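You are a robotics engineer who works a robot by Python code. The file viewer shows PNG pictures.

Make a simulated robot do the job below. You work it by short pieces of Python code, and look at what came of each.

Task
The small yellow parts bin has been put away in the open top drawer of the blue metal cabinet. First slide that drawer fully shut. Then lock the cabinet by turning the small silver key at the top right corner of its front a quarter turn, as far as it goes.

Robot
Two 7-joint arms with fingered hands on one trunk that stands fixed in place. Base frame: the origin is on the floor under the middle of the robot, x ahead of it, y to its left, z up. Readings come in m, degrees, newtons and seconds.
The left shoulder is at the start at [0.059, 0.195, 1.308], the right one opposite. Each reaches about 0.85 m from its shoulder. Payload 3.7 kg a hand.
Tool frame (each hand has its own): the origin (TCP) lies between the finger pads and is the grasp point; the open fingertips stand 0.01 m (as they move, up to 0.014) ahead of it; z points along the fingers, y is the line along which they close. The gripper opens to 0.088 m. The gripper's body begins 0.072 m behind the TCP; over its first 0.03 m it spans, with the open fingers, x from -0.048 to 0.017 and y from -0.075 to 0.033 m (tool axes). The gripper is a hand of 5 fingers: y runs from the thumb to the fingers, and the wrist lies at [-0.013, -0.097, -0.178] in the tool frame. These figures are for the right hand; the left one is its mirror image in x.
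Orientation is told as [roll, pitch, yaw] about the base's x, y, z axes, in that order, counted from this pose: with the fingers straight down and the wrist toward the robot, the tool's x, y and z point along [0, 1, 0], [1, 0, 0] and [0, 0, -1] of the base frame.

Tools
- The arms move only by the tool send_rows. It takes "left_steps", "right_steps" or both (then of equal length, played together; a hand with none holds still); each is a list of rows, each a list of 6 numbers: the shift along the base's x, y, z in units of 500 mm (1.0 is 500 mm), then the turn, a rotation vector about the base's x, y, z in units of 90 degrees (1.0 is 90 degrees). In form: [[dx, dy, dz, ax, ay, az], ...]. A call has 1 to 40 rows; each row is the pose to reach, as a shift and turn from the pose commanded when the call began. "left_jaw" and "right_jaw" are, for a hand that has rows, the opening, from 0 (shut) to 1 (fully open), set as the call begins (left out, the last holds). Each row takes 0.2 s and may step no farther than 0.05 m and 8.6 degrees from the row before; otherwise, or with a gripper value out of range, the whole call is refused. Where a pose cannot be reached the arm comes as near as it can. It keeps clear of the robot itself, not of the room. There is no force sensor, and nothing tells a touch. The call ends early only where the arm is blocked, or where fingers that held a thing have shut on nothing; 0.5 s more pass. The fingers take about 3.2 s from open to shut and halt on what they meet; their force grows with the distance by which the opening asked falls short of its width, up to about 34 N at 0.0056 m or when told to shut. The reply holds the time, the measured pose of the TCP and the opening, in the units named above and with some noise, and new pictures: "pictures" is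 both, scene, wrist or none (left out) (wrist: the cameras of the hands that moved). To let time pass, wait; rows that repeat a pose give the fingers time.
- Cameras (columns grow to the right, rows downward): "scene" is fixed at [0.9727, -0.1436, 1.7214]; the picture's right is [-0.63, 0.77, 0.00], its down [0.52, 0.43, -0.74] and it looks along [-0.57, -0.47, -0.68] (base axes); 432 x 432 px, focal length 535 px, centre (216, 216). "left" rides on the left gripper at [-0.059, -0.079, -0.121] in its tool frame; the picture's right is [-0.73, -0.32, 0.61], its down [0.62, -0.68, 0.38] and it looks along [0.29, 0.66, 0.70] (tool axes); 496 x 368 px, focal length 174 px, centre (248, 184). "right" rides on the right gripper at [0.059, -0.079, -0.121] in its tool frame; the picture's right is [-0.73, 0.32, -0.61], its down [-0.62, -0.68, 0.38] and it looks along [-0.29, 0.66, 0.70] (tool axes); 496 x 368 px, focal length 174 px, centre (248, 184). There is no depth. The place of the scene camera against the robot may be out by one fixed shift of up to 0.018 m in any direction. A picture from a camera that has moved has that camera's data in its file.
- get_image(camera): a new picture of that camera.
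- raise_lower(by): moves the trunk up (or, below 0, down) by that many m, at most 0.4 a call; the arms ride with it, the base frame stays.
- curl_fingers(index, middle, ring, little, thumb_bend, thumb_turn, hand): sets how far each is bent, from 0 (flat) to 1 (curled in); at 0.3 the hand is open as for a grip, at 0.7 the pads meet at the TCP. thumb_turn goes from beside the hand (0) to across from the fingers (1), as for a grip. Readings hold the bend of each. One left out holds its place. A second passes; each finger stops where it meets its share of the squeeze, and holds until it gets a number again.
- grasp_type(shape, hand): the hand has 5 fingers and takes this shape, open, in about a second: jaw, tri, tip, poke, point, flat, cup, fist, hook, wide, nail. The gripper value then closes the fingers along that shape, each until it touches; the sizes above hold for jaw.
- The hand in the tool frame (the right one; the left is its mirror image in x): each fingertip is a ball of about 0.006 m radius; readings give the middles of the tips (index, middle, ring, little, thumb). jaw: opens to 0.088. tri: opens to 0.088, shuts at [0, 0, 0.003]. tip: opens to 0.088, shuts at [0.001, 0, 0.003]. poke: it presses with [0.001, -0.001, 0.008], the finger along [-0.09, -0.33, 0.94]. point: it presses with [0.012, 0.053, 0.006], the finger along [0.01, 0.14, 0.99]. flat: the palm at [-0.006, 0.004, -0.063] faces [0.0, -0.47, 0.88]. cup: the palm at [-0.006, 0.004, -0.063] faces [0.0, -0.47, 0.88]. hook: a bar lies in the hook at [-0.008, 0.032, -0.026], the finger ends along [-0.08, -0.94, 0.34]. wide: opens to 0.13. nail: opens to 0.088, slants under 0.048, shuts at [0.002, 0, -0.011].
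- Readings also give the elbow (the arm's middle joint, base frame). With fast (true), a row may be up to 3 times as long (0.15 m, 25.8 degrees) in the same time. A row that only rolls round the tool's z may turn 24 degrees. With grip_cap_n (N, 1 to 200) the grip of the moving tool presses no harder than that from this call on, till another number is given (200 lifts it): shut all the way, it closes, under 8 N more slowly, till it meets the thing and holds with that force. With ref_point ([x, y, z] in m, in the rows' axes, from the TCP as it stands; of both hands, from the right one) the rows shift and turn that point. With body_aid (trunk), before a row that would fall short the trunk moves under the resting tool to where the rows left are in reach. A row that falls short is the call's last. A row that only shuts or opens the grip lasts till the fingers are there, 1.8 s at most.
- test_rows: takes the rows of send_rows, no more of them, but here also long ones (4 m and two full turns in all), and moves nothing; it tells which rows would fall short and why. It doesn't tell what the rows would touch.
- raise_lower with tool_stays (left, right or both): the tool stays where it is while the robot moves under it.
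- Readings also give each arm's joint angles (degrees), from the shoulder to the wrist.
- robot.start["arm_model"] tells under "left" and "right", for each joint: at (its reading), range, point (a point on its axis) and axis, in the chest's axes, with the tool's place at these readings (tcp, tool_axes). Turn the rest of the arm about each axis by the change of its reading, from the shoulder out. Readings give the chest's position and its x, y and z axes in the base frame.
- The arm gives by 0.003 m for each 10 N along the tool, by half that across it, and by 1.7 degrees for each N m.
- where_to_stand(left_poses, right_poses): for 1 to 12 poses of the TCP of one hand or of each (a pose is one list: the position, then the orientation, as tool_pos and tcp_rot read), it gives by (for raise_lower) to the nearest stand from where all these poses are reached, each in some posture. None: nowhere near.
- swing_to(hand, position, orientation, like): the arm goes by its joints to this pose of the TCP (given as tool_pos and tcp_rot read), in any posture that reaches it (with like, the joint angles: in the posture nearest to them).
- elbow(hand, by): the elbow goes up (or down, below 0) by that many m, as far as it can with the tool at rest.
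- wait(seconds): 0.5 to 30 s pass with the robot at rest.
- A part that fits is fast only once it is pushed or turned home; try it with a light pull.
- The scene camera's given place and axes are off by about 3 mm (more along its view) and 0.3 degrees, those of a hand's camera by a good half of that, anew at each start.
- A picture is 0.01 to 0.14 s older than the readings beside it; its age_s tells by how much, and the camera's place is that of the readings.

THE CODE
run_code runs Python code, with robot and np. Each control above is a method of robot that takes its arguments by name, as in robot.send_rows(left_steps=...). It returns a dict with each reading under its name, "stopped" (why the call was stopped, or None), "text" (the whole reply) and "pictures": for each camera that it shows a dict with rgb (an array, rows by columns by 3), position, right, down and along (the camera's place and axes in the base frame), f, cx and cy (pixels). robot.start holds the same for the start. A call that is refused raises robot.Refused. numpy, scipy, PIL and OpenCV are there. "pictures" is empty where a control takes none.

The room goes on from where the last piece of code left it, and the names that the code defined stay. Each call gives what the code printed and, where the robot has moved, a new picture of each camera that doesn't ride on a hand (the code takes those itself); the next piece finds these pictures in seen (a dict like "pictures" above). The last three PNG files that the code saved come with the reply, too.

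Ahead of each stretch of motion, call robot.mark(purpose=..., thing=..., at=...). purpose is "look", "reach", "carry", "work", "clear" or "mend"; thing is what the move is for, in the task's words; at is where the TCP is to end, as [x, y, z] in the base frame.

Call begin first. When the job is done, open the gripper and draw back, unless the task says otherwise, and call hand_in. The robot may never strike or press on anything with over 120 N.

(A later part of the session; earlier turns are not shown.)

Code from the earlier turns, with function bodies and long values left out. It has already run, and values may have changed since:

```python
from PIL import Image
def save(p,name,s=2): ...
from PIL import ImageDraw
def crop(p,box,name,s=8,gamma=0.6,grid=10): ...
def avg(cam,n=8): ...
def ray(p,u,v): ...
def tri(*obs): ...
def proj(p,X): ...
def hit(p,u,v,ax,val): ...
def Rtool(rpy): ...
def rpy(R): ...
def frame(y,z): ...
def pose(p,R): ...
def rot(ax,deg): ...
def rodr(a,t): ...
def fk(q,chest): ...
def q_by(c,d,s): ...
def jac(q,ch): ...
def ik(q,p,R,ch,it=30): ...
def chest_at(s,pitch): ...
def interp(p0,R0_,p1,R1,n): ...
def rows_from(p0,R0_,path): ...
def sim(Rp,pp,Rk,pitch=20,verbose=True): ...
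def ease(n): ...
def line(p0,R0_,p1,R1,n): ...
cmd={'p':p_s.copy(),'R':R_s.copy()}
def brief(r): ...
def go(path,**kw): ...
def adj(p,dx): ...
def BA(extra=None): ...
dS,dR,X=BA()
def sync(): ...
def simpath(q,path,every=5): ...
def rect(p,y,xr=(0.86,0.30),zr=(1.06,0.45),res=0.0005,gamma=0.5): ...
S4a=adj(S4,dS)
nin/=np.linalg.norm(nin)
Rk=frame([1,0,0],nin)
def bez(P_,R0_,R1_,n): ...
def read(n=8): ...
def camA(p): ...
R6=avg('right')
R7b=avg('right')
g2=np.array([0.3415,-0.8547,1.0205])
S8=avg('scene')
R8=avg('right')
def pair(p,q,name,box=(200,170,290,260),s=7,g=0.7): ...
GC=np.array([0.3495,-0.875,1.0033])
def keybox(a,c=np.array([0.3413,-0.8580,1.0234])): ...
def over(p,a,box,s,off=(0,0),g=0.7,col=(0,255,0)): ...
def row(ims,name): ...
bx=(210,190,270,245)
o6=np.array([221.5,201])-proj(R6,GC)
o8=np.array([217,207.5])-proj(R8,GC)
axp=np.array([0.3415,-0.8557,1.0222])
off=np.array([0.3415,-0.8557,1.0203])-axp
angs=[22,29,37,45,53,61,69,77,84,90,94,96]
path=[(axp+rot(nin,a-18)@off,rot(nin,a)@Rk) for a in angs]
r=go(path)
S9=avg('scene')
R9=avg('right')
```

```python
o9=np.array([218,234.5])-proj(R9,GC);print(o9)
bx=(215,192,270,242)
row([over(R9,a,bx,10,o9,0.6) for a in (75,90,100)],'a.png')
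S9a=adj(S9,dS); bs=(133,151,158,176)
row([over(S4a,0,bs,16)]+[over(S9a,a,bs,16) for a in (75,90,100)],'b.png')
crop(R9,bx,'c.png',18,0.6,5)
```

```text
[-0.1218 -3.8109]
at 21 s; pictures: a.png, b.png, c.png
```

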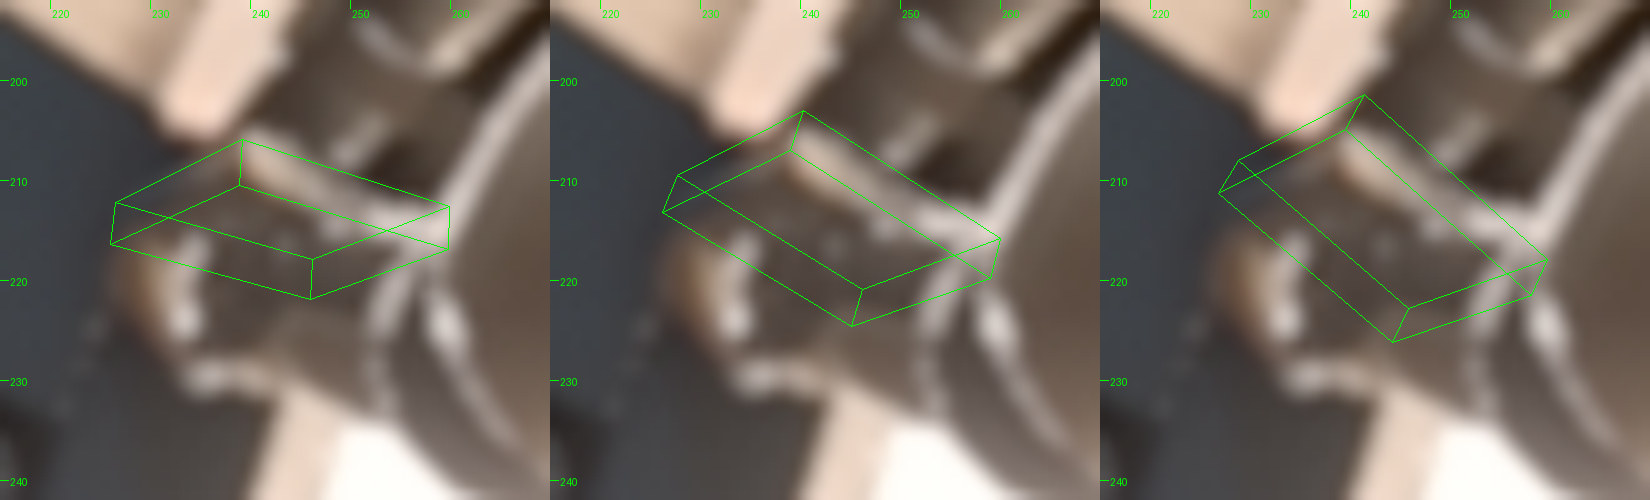

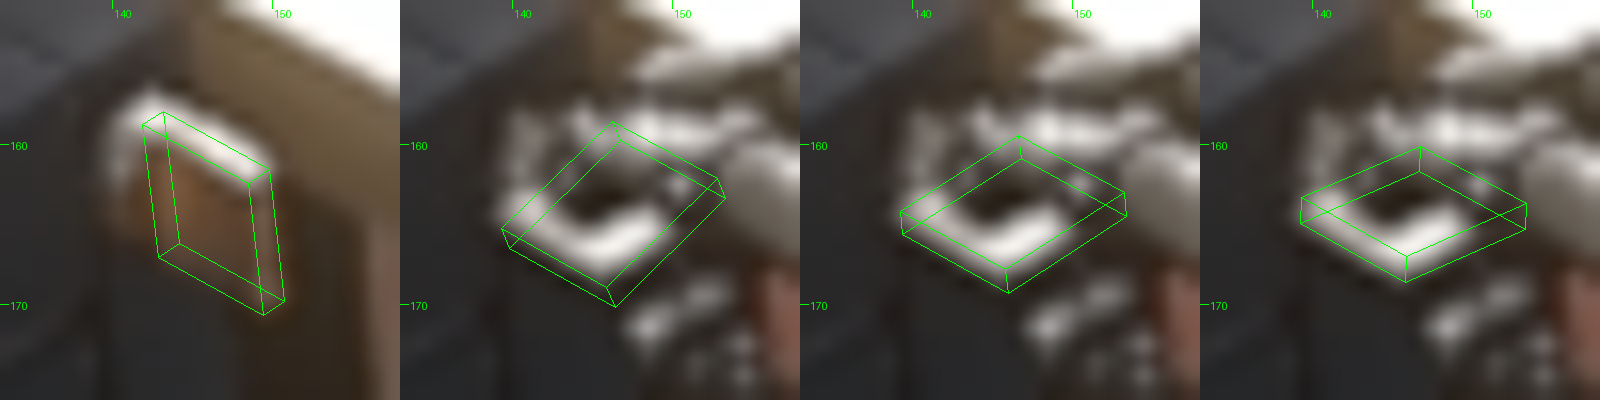

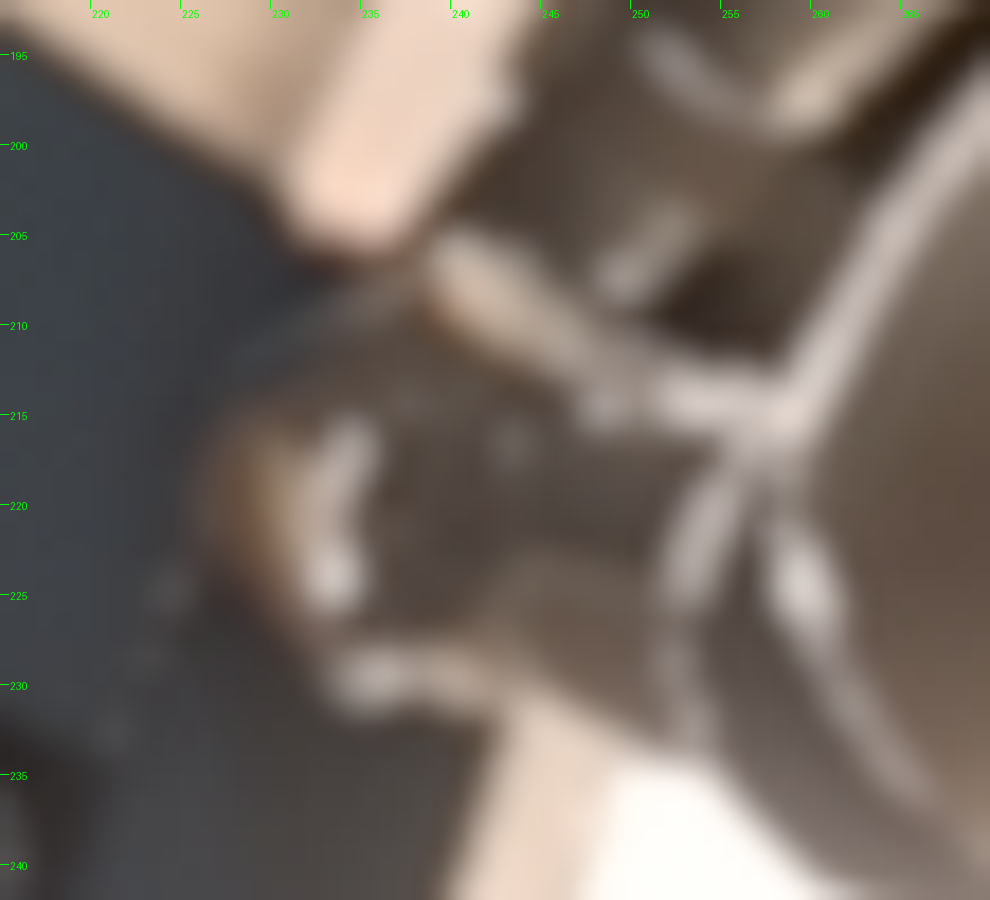

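```python
path=[(axp+rot(nin,a-18)@off,rot(nin,a)@Rk) for a in (99.5,102)]
r=go(path); r10=r
S10=avg('scene',12);R10=avg('right')
S10a=adj(S10,dS)
row([over(S9a,90,bs,22),over(S10a,90,bs,22)],'b.png')
pair(R9,R10,'a.png',(210,190,270,245),11,0.6)
```

```text
stopped None
clock 21.4
right_tool_pos [0.3455, -0.8568, 1.0204]
right_tcp_rot [89.7, -78.1, 179.1]
right_width 0.0039
right_bend [0.71, 0.68, 0.7, 0.7, 0.72, 1.0]
right_fingertips [[0.0051, 0.0059, 0.0001], [-0.0096, 0.0091, 0.0033], [-0.0235, 0.0048, -0.0001], [-0.0359, 0.0065, -0.0098], [-0.0011, -0.0041, 0.0012]]
right_joint angles [56.3, 28.8, 78.3, 77.8, 14.0, 20.7, -25.6]
right_elbow [0.325, -0.3821, 0.8474]
chest position [0.1875, 0.0, 1.1073]
cmd [ 0.3434 -0.8557  1.022 ] [ 90.     -78.     178.8542]
at 21 s; pictures: scene, b.png, a.png
```

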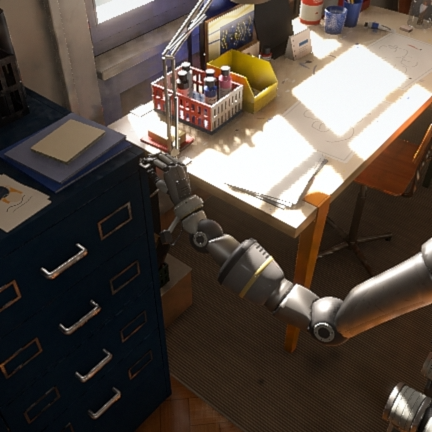

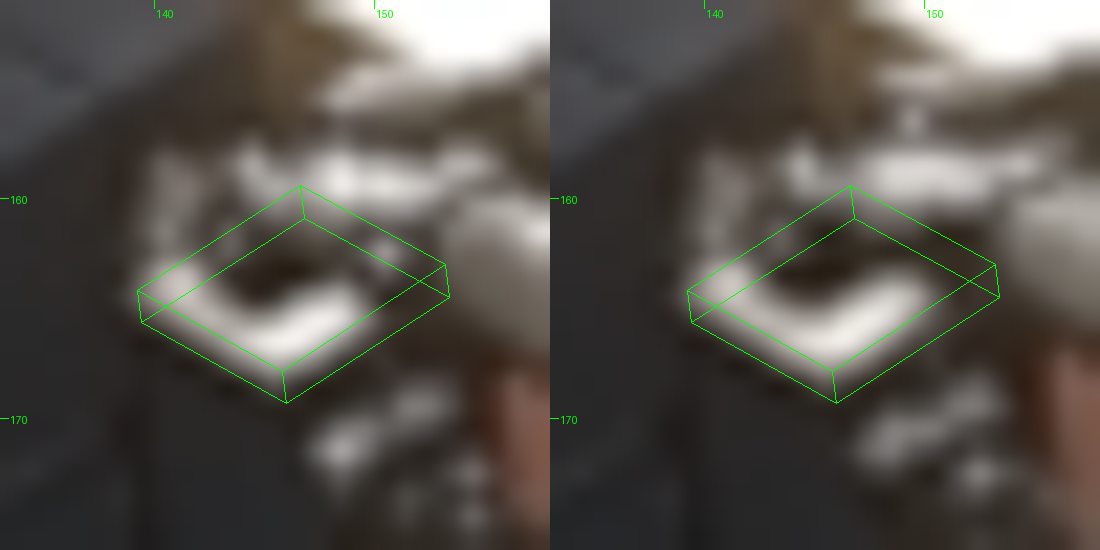

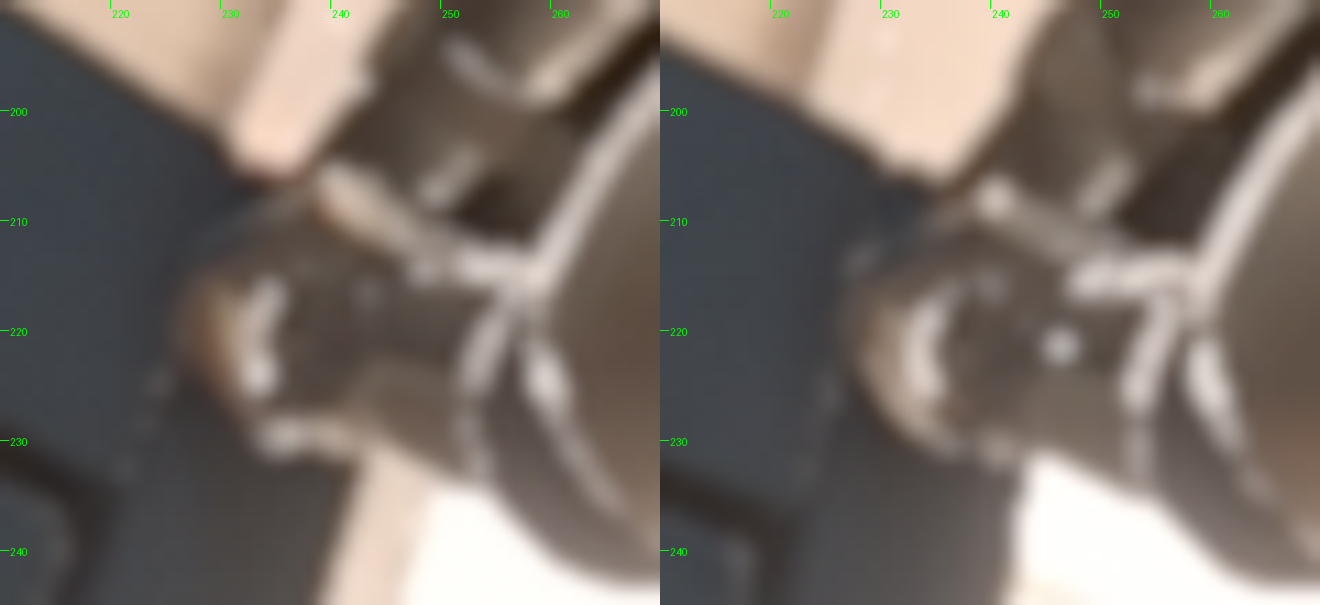

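```python
end=cmd['p']-nin*0.12
robot.mark(purpose='clear',thing='small silver key',at=[float(v) for v in end])
r=go([(cmd['p'],cmd['R'])],right_jaw=0.25)
if r['stopped'] is None and r['right_width']>0.012:
    r=go(line(cmd['p'],cmd['R'],end,cmd['R'],8),right_jaw=1.0)
S11=avg('scene',12);R11=avg('right');S11a=adj(S11,dS)
row([over(S10a,90,bs,22),over(S11a,90,bs,22)],'b.png')
Image.fromarray(rect(S11a,-0.877)).save('a.png'); crop(R11,(40,100,340,368),'c.png',4,0.6,20)
```

```text
stopped None
clock 22.9
right_tool_pos [0.3439, -0.8568, 1.0219]
right_tcp_rot [89.9, -78.0, 178.9]
right_width 0.0235
right_bend [0.6, 0.6, 0.6, 0.6, 0.59, 1.0]
right_fingertips [[0.0049, 0.0178, 0.0029], [-0.0095, 0.0165, 0.0044], [-0.0244, 0.017, -0.0008], [-0.0358, 0.0194, -0.0096], [-0.0005, -0.0187, 0.0019]]
right_joint angles [56.3, 28.8, 78.3, 77.9, 14.0, 20.5, -25.6]
right_elbow [0.325, -0.3821, 0.8474]
chest position [0.1872, 0.0003, 1.1073]
cmd [ 0.3434 -0.8557  1.022 ] [ 90.     -78.     178.8542]
stopped None
clock 24.9
right_tool_pos [0.3442, -0.737, 1.0209]
right_tcp_rot [89.6, -78.0, 179.3]
right_width 0.0874
right_bend [0.3, 0.31, 0.3, 0.31, 0.33, 0.97]
right_fingertips [[0.005, 0.0496, 0.0023], [-0.0093, 0.0493, 0.0026], [-0.023, 0.05, 0.0011], [-0.0359, 0.0472, -0.0155], [-0.0005, -0.0506, 0.0004]]
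right_joint angles [57.1, 8.4, 79.2, 107.0, 12.4, 11.3, -28.7]
right_elbow [0.3496, -0.2735, 0.806]
chest position [0.1872, 0.0003, 1.1073]
cmd [ 0.3458 -0.7358  1.022 ] [ 90.     -78.     178.8542]
at 25 s; pictures: scene, b.png, a.png, c.png
```

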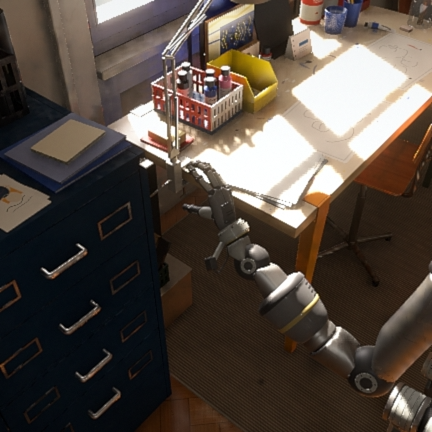

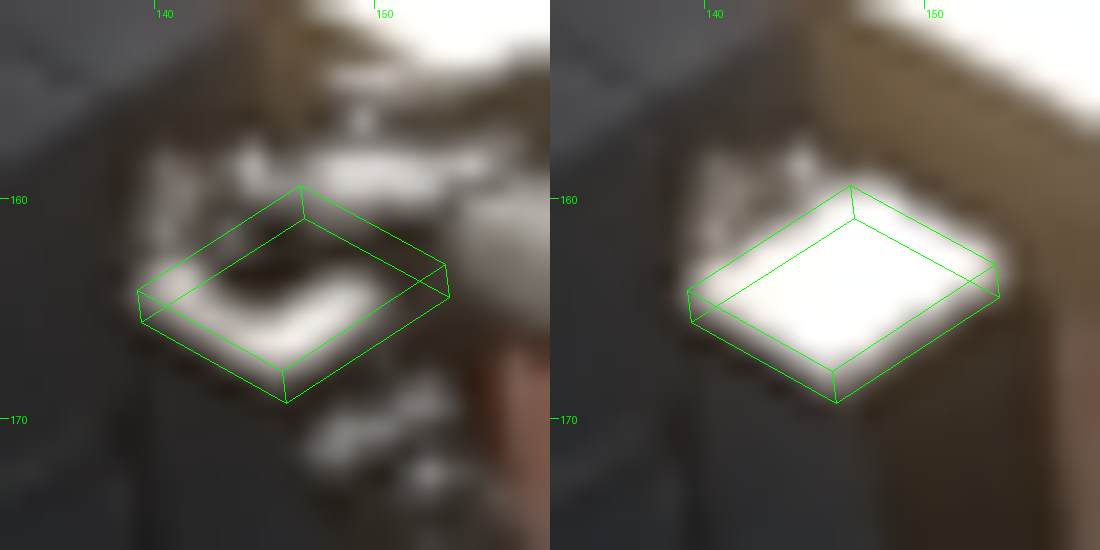

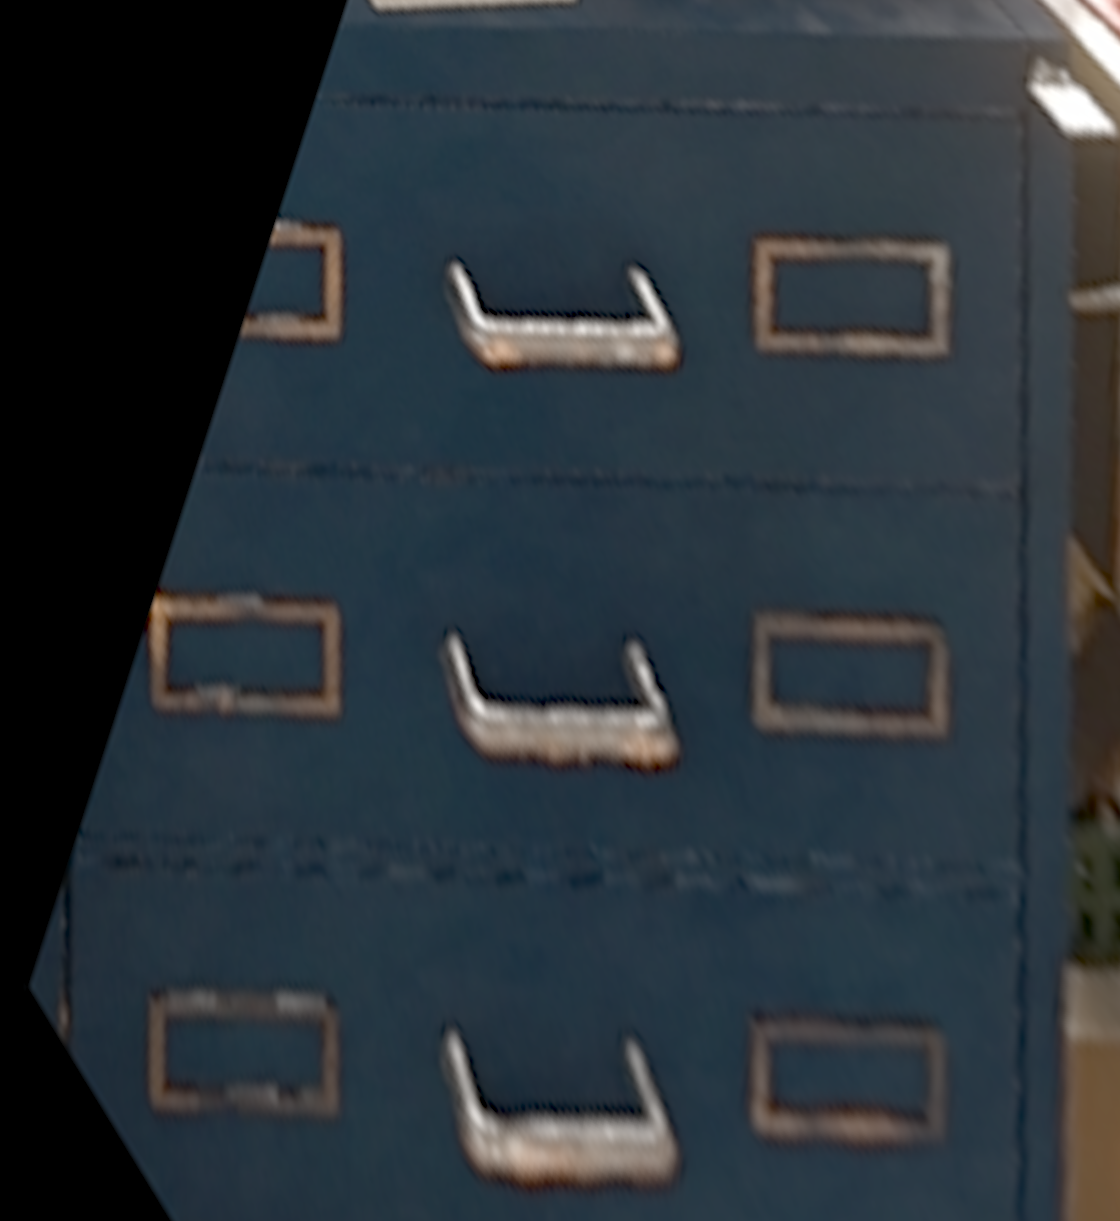

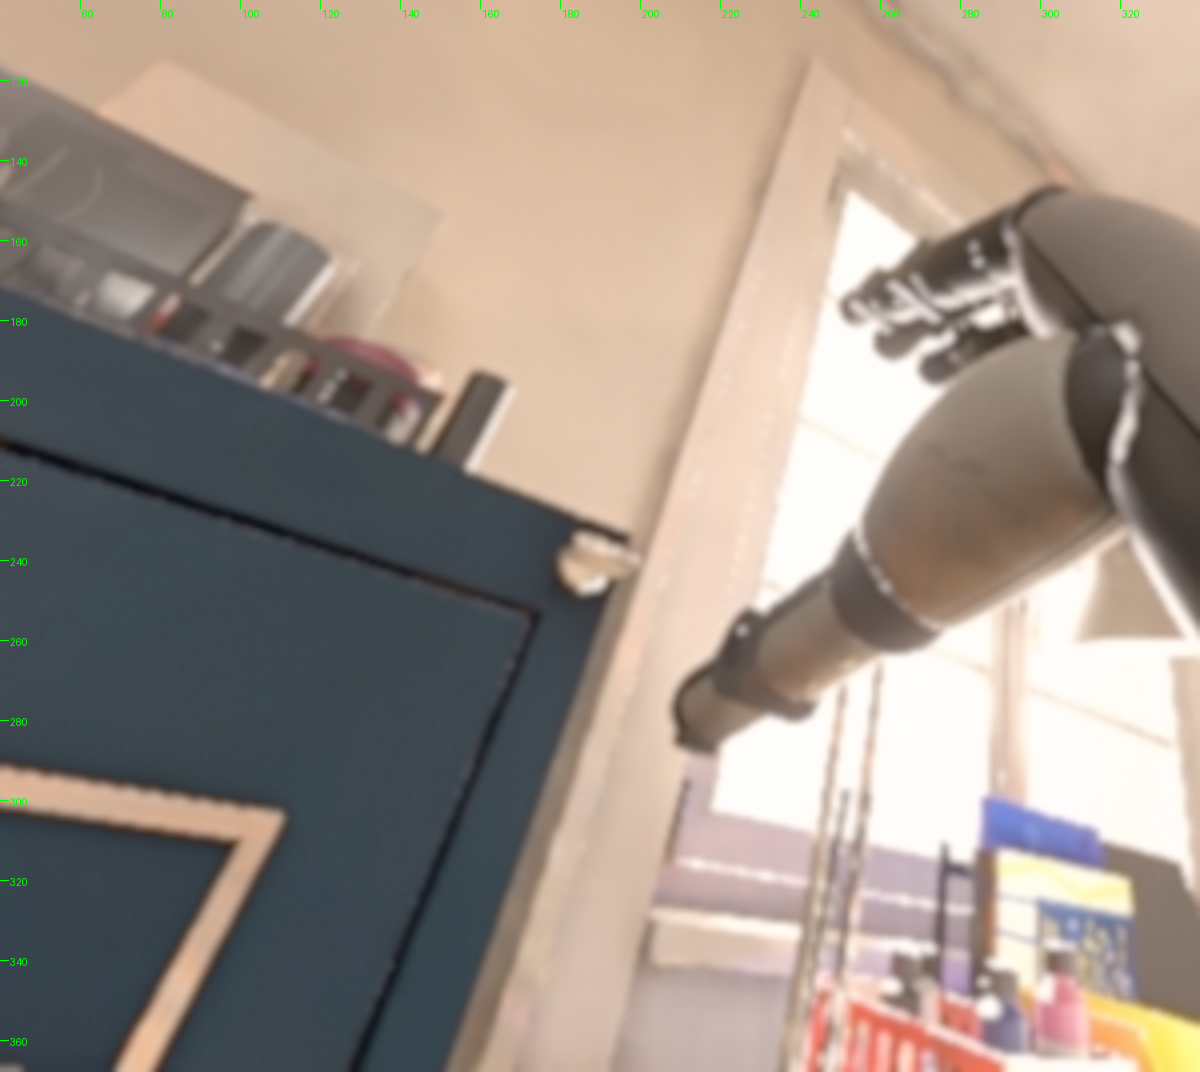

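Request:
hand_in()

```text
Handed in.
```

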